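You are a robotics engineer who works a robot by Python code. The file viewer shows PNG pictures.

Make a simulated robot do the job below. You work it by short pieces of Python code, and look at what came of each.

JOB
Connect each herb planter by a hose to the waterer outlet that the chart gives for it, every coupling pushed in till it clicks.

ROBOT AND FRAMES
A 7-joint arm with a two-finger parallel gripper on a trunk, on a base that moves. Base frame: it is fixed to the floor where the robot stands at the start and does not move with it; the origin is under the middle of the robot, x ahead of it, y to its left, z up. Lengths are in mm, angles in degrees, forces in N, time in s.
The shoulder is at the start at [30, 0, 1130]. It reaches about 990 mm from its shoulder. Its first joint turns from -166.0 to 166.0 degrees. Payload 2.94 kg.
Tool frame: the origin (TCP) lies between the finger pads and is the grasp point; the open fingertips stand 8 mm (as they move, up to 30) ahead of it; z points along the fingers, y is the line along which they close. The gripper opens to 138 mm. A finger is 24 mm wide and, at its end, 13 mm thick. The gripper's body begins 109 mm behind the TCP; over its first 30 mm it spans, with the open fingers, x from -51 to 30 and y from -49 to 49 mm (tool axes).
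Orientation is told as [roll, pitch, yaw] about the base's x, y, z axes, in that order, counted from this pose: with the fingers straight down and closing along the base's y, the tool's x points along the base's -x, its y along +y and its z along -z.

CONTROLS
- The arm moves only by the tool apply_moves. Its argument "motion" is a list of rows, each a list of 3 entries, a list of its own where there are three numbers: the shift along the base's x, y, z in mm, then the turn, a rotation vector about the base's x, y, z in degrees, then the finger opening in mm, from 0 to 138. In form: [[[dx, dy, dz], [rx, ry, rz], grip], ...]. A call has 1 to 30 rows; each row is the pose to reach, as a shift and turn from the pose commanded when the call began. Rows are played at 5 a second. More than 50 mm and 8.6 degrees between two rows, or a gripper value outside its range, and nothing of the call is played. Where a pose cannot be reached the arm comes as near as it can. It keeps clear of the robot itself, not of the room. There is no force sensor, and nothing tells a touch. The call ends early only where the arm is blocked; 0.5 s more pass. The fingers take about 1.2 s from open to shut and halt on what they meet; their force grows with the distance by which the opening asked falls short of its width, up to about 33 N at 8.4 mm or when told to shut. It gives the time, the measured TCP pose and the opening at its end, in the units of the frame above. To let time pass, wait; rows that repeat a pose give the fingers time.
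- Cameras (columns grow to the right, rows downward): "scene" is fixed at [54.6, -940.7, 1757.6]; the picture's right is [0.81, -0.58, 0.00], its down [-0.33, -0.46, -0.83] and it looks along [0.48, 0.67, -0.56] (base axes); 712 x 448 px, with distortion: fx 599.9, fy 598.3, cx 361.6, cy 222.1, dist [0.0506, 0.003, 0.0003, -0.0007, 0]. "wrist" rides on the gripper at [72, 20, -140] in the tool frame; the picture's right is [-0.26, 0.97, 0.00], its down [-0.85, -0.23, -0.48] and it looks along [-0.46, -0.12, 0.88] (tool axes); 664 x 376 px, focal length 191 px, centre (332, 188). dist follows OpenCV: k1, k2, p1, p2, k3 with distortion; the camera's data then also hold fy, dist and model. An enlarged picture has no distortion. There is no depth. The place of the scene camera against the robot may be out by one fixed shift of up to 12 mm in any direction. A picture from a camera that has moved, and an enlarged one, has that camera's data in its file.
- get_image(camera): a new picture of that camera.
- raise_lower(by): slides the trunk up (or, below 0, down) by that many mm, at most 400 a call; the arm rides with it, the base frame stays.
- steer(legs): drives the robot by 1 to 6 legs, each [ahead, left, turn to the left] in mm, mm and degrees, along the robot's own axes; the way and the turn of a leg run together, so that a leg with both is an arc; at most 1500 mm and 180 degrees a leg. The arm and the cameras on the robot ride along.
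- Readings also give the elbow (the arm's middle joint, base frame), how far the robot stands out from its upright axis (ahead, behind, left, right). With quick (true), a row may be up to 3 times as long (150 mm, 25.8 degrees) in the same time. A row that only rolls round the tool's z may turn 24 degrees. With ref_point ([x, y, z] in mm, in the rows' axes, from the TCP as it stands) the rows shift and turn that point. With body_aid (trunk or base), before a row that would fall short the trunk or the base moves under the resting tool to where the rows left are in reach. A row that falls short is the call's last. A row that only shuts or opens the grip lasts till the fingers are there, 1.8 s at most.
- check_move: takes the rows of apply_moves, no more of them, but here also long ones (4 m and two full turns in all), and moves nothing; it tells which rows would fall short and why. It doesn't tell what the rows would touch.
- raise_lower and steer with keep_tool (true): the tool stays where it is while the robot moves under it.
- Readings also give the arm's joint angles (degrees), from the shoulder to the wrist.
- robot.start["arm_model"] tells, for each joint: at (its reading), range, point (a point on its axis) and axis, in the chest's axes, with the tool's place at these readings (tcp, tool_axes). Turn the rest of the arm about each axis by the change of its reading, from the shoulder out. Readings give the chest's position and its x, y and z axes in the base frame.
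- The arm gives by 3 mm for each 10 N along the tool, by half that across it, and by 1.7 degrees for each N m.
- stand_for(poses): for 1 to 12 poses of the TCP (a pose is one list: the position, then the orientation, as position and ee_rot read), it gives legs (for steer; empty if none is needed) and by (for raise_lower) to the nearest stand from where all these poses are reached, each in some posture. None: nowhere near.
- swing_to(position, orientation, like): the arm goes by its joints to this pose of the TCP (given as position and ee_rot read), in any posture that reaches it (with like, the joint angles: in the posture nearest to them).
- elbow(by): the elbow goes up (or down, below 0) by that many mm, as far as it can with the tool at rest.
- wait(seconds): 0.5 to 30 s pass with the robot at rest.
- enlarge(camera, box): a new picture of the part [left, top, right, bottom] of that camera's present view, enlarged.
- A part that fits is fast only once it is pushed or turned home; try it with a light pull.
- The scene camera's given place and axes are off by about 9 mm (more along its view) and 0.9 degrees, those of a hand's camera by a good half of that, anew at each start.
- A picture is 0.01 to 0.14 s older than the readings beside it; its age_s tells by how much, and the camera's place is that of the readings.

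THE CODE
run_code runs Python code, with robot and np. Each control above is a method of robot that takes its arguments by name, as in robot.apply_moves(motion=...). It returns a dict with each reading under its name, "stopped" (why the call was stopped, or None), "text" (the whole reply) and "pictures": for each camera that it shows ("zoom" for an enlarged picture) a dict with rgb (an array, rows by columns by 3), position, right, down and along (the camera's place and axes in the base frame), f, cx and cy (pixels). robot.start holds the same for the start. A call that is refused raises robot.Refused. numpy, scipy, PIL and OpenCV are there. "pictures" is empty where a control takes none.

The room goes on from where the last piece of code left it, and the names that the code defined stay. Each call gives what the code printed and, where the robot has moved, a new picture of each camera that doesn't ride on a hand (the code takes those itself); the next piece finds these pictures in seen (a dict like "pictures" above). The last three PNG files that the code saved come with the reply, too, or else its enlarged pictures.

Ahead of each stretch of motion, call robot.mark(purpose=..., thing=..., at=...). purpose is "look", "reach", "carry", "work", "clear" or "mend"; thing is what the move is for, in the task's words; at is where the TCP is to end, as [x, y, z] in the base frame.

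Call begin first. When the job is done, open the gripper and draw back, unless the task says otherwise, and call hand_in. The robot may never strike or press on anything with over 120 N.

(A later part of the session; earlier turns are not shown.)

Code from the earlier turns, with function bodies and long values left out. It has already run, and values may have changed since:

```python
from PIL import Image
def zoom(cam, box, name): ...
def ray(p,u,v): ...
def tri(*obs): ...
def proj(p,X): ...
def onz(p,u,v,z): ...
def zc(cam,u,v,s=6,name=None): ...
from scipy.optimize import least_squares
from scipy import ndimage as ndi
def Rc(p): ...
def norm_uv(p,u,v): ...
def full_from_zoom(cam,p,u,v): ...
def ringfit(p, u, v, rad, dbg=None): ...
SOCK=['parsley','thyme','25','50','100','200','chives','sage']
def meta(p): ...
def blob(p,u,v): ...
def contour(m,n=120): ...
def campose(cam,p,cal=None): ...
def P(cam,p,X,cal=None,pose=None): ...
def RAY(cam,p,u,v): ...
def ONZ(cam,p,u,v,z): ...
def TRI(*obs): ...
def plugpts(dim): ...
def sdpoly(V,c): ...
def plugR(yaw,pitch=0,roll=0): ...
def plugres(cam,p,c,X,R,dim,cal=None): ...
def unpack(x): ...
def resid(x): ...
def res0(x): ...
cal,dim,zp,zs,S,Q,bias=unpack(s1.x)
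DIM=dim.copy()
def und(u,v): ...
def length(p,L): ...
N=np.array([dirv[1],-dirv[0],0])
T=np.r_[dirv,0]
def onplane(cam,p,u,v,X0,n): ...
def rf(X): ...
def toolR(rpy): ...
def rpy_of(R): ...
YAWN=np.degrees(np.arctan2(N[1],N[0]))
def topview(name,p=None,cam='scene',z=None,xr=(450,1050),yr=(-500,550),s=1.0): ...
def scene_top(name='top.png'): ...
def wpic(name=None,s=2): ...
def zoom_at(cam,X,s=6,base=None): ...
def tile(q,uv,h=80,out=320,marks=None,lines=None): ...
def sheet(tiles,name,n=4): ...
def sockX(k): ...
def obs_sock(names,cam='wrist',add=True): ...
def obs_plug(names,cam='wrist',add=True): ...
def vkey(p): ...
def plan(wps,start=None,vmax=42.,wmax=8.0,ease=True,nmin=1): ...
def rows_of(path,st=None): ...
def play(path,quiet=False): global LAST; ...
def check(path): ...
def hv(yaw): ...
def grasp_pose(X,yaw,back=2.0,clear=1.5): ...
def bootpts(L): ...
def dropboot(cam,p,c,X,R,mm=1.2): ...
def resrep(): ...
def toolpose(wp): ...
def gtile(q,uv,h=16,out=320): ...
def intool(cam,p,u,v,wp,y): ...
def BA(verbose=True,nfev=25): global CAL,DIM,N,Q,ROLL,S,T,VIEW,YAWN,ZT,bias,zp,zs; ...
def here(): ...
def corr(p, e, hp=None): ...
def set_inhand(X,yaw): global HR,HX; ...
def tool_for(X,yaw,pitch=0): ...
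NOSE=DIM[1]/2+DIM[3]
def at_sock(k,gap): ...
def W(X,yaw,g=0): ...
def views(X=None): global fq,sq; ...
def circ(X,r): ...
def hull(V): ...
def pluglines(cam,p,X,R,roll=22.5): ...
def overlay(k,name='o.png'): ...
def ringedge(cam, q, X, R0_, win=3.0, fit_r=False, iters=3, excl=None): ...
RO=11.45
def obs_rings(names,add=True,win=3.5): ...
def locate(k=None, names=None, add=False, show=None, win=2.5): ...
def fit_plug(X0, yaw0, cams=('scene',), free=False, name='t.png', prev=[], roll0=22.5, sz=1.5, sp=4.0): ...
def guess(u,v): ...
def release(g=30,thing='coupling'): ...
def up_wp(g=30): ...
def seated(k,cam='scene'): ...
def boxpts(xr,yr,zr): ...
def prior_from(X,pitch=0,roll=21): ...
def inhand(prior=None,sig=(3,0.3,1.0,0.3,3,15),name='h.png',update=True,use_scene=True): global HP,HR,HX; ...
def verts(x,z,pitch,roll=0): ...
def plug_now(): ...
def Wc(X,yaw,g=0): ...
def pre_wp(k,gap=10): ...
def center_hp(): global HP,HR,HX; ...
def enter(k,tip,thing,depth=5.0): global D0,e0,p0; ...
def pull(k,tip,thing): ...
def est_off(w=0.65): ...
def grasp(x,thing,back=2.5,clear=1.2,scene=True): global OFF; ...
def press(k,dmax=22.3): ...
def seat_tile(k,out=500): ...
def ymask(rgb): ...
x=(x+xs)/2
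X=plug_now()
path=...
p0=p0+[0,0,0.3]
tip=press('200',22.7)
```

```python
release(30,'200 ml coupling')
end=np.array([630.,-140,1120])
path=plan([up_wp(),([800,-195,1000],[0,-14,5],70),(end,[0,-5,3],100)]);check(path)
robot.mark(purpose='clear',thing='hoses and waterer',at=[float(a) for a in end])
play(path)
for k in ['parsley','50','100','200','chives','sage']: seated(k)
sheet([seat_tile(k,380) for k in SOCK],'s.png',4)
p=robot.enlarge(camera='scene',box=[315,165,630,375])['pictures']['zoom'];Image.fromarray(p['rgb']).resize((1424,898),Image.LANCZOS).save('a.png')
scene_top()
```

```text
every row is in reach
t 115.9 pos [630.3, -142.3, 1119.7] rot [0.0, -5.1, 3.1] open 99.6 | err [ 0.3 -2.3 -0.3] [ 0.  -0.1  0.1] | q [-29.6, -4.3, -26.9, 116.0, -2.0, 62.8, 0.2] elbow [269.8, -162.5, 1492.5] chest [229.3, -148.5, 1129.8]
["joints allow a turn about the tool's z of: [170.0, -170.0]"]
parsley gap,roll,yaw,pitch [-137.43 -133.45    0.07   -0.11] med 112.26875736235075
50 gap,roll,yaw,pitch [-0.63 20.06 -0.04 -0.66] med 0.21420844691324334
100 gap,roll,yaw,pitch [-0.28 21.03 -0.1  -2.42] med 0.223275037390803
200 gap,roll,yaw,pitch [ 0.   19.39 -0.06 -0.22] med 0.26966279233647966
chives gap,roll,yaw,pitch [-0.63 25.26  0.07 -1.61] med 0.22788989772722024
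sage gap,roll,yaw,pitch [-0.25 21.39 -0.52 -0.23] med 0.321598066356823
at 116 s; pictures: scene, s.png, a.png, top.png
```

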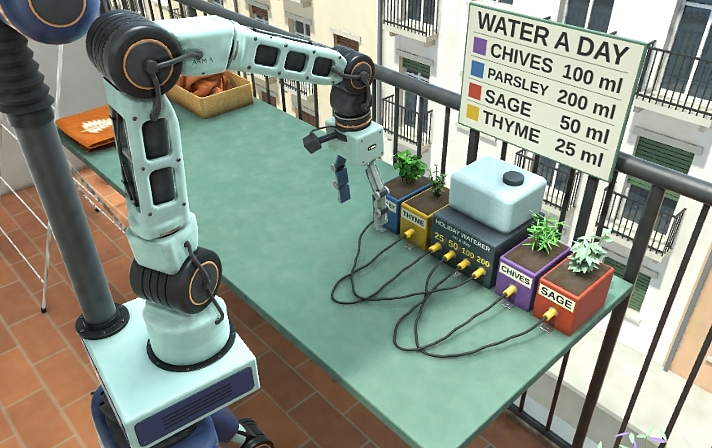

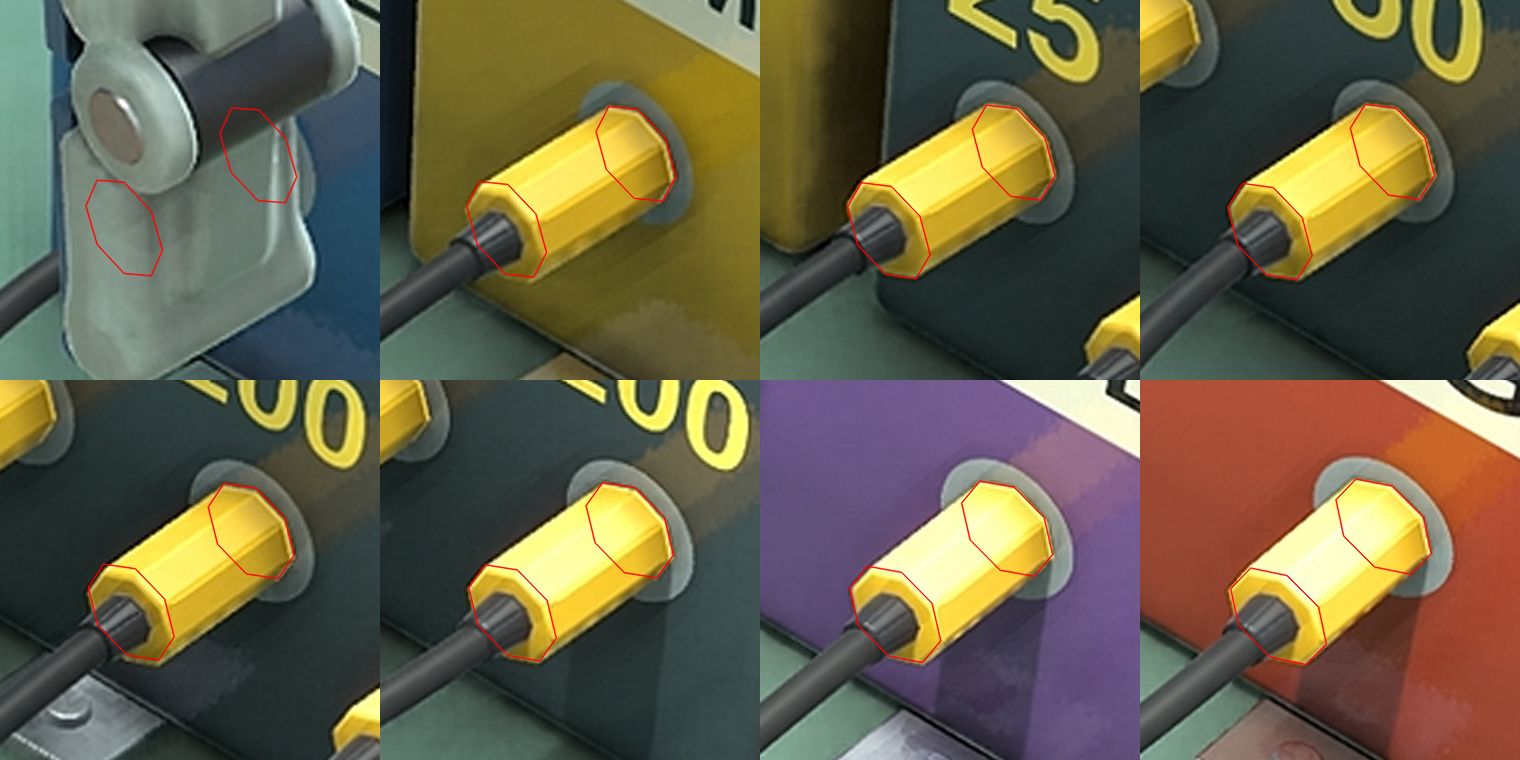

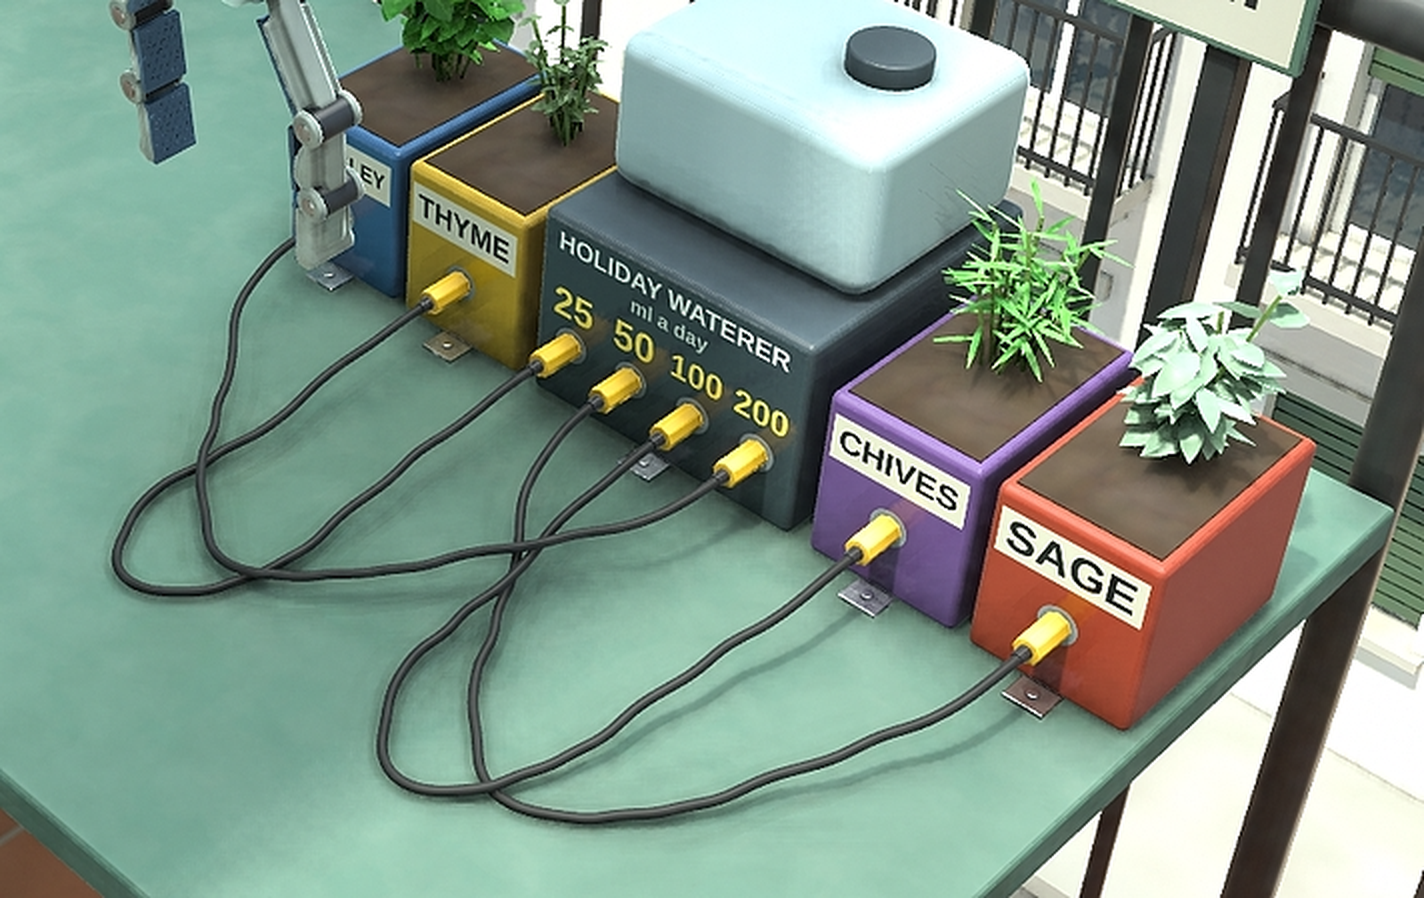

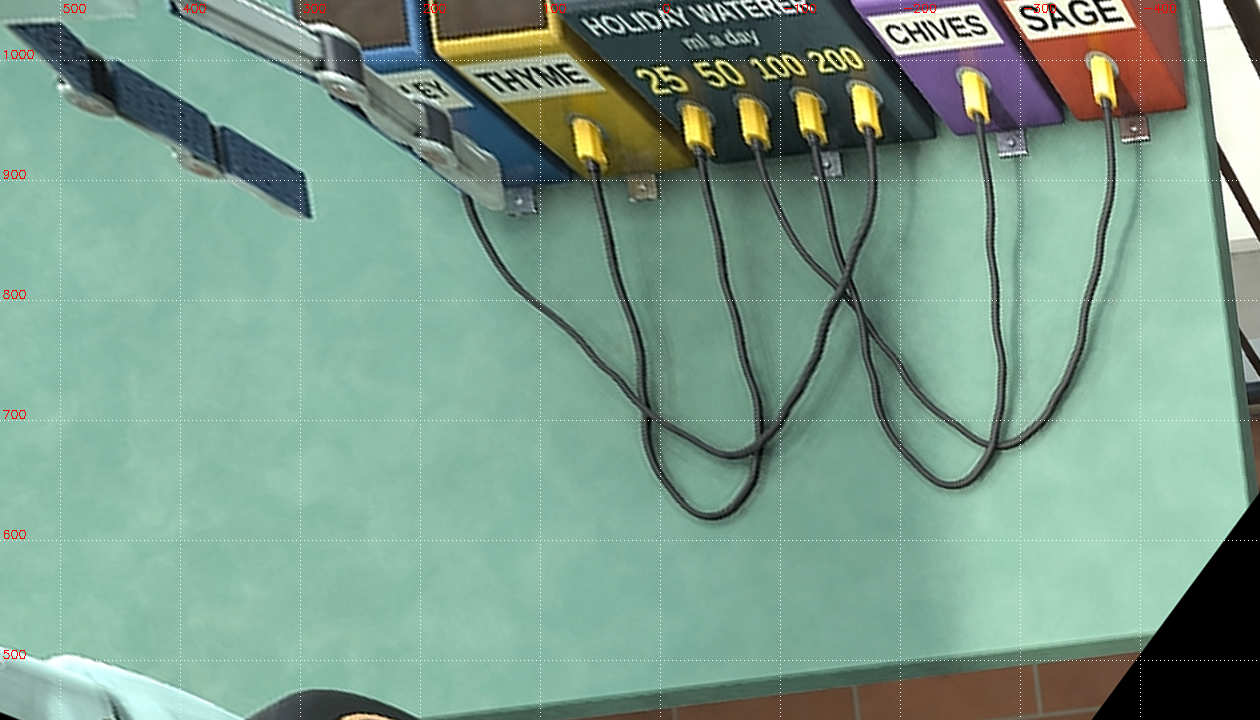

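```python
wf=wpic('w.png');base=meta(wf);tl=[];body,_=plugpts(DIM)
for k in SOCK:
    X=sockX(k)-N*DIM[1]/2;obs=[]
    for cam in ('wrist','scene'):
        if cam=='scene' and k=='parsley': continue
        q_,uv=zoom_at(cam,X,6,base);kk=q_['f']/((X-q_['position'])@q_['along'])
        try: c0,off,rr,n,E=ringedge(cam,q_,sockX(k),RO,3.0)
        except Exception: n=0
        if n<25: print(k,cam,'no ring');sh=np.zeros(2)
        else: sh=c0-P(cam,q_,sockX(k))[0]
        f_=q_['rgb'].astype(float);m=ymask(q_['rgb'])&(f_[...,0]>150)
        lab,nn=ndi.label(ndi.binary_fill_holes(m));j=lab[int(uv[1]+sh[1]),int(uv[0]+sh[0])]
        if cam=='wrist': tl.append(tile(q_,uv+sh,kk*34,380,lines=[(L+sh,col) for L,col in pluglines(cam,q_,X,plugR(YAWN),22)[:2]]))
        if j==0 or n<25: continue
        c=dropboot(cam,q_,contour(lab==j,100)-sh,X,plugR(YAWN));obs.append((cam,q_,c,kk))
    if not obs: continue
    def f(x):
        R_=plugR(YAWN+x[3],x[4],x[5]);C=sockX(k)-N*x[0]+T*x[1]+[0,0,x[2]]-R_[:,0]*DIM[1]/2
        return np.concatenate([x[1:3]/0.5,x[3:5]/2,[(x[5]-22)/8],x[6:8]/0.5]+[(sdpoly(P(cam,q_,body@R_.T+C),c)-x[6+int(cam=='wrist')])/(0.4*kk) for cam,q_,c,kk in obs])
    Jf=lambda x:np.array([(f(x+1e-2*e)-f(x))/1e-2 for e in np.eye(8)]).T
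    s=least_squares(f,[0,0,0,0,0,22,0,0],jac=Jf,loss='cauchy',f_scale=0.7)
    print(k,[o[0] for o in obs],'gap,side,up,yaw,pitch',s.x[:5],'med',round(np.median(np.abs(s.fun)),2))
sheet(tl,'s.png',4)
```

```text
parsley wrist no ring
thyme wrist no ring
thyme ['scene'] gap,side,up,yaw,pitch [-0.46  0.59  0.19  0.13 -0.95] med 0.48
25 ['wrist', 'scene'] gap,side,up,yaw,pitch [ 0.16  0.44  1.08 -0.29 -0.19] med 0.76
50 ['wrist', 'scene'] gap,side,up,yaw,pitch [ 0.28 -0.05  0.25  0.83  0.22] med 0.5
100 ['wrist', 'scene'] gap,side,up,yaw,pitch [ 0.36  0.17  0.12  0.67 -0.81] med 0.47
200 ['wrist', 'scene'] gap,side,up,yaw,pitch [ 0.21 -0.05  0.35  0.03 -0.48] med 0.24
chives ['wrist', 'scene'] gap,side,up,yaw,pitch [ 0.2  -0.22  0.67  0.67 -0.52] med 0.26
sage ['scene'] gap,side,up,yaw,pitch [-0.06  0.24  0.09 -0.13 -0.49] med 0.17
at 116 s; pictures: w.png, s.png
```

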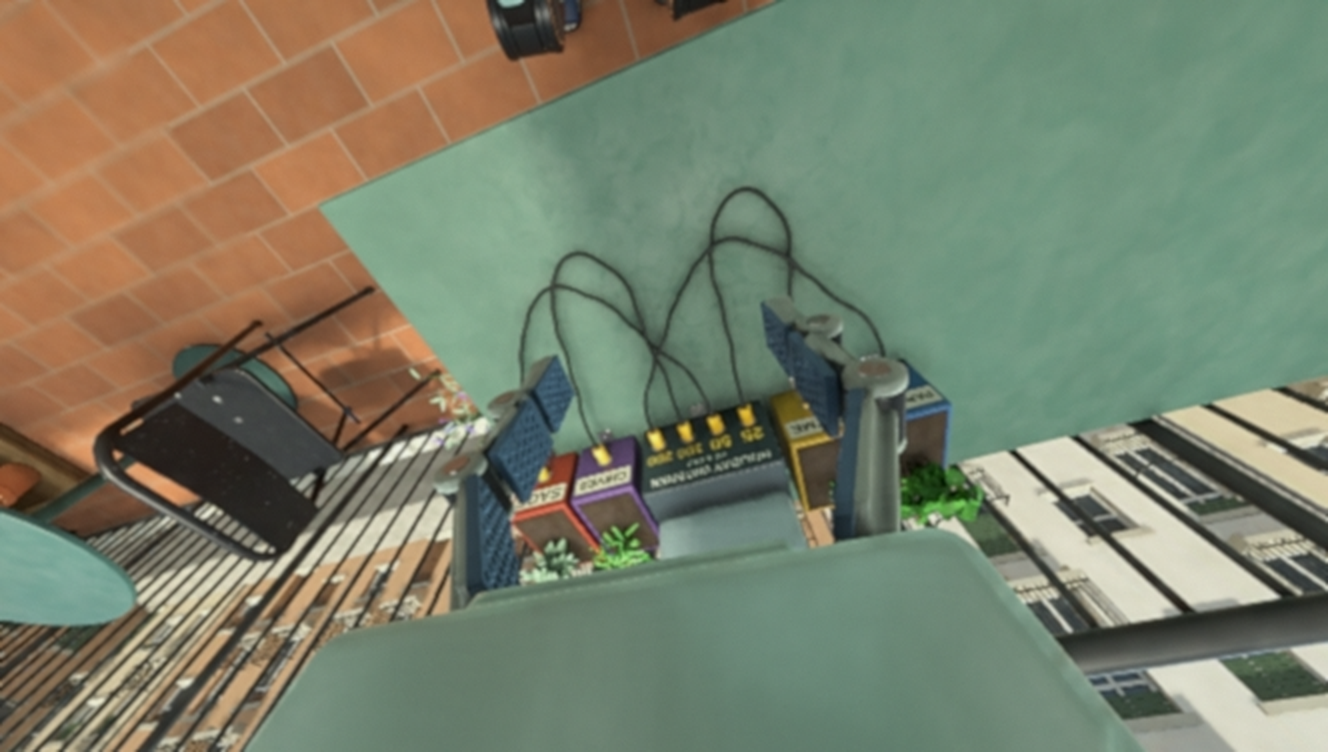

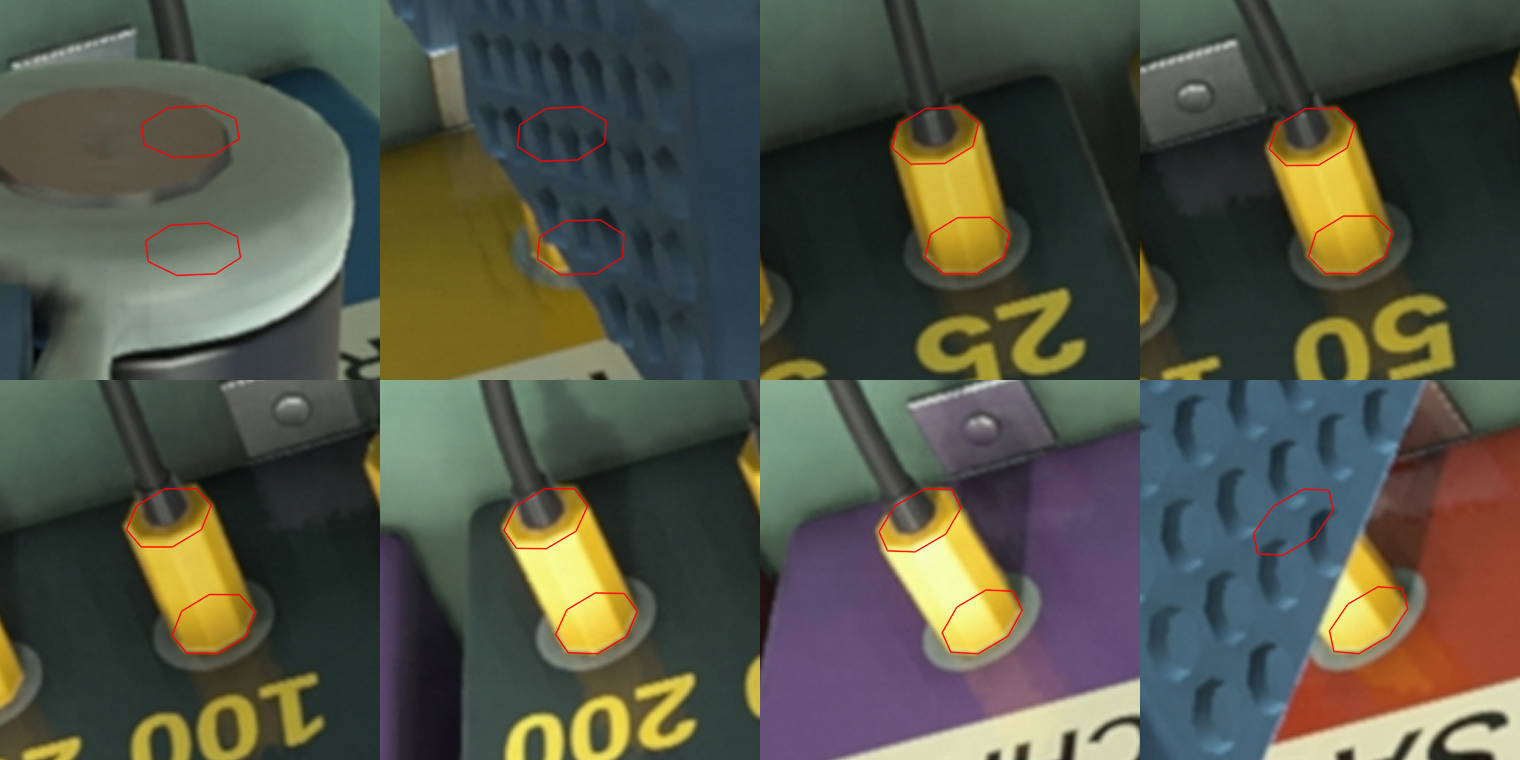

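Request:
hand_in()

```text
Handed in.
```

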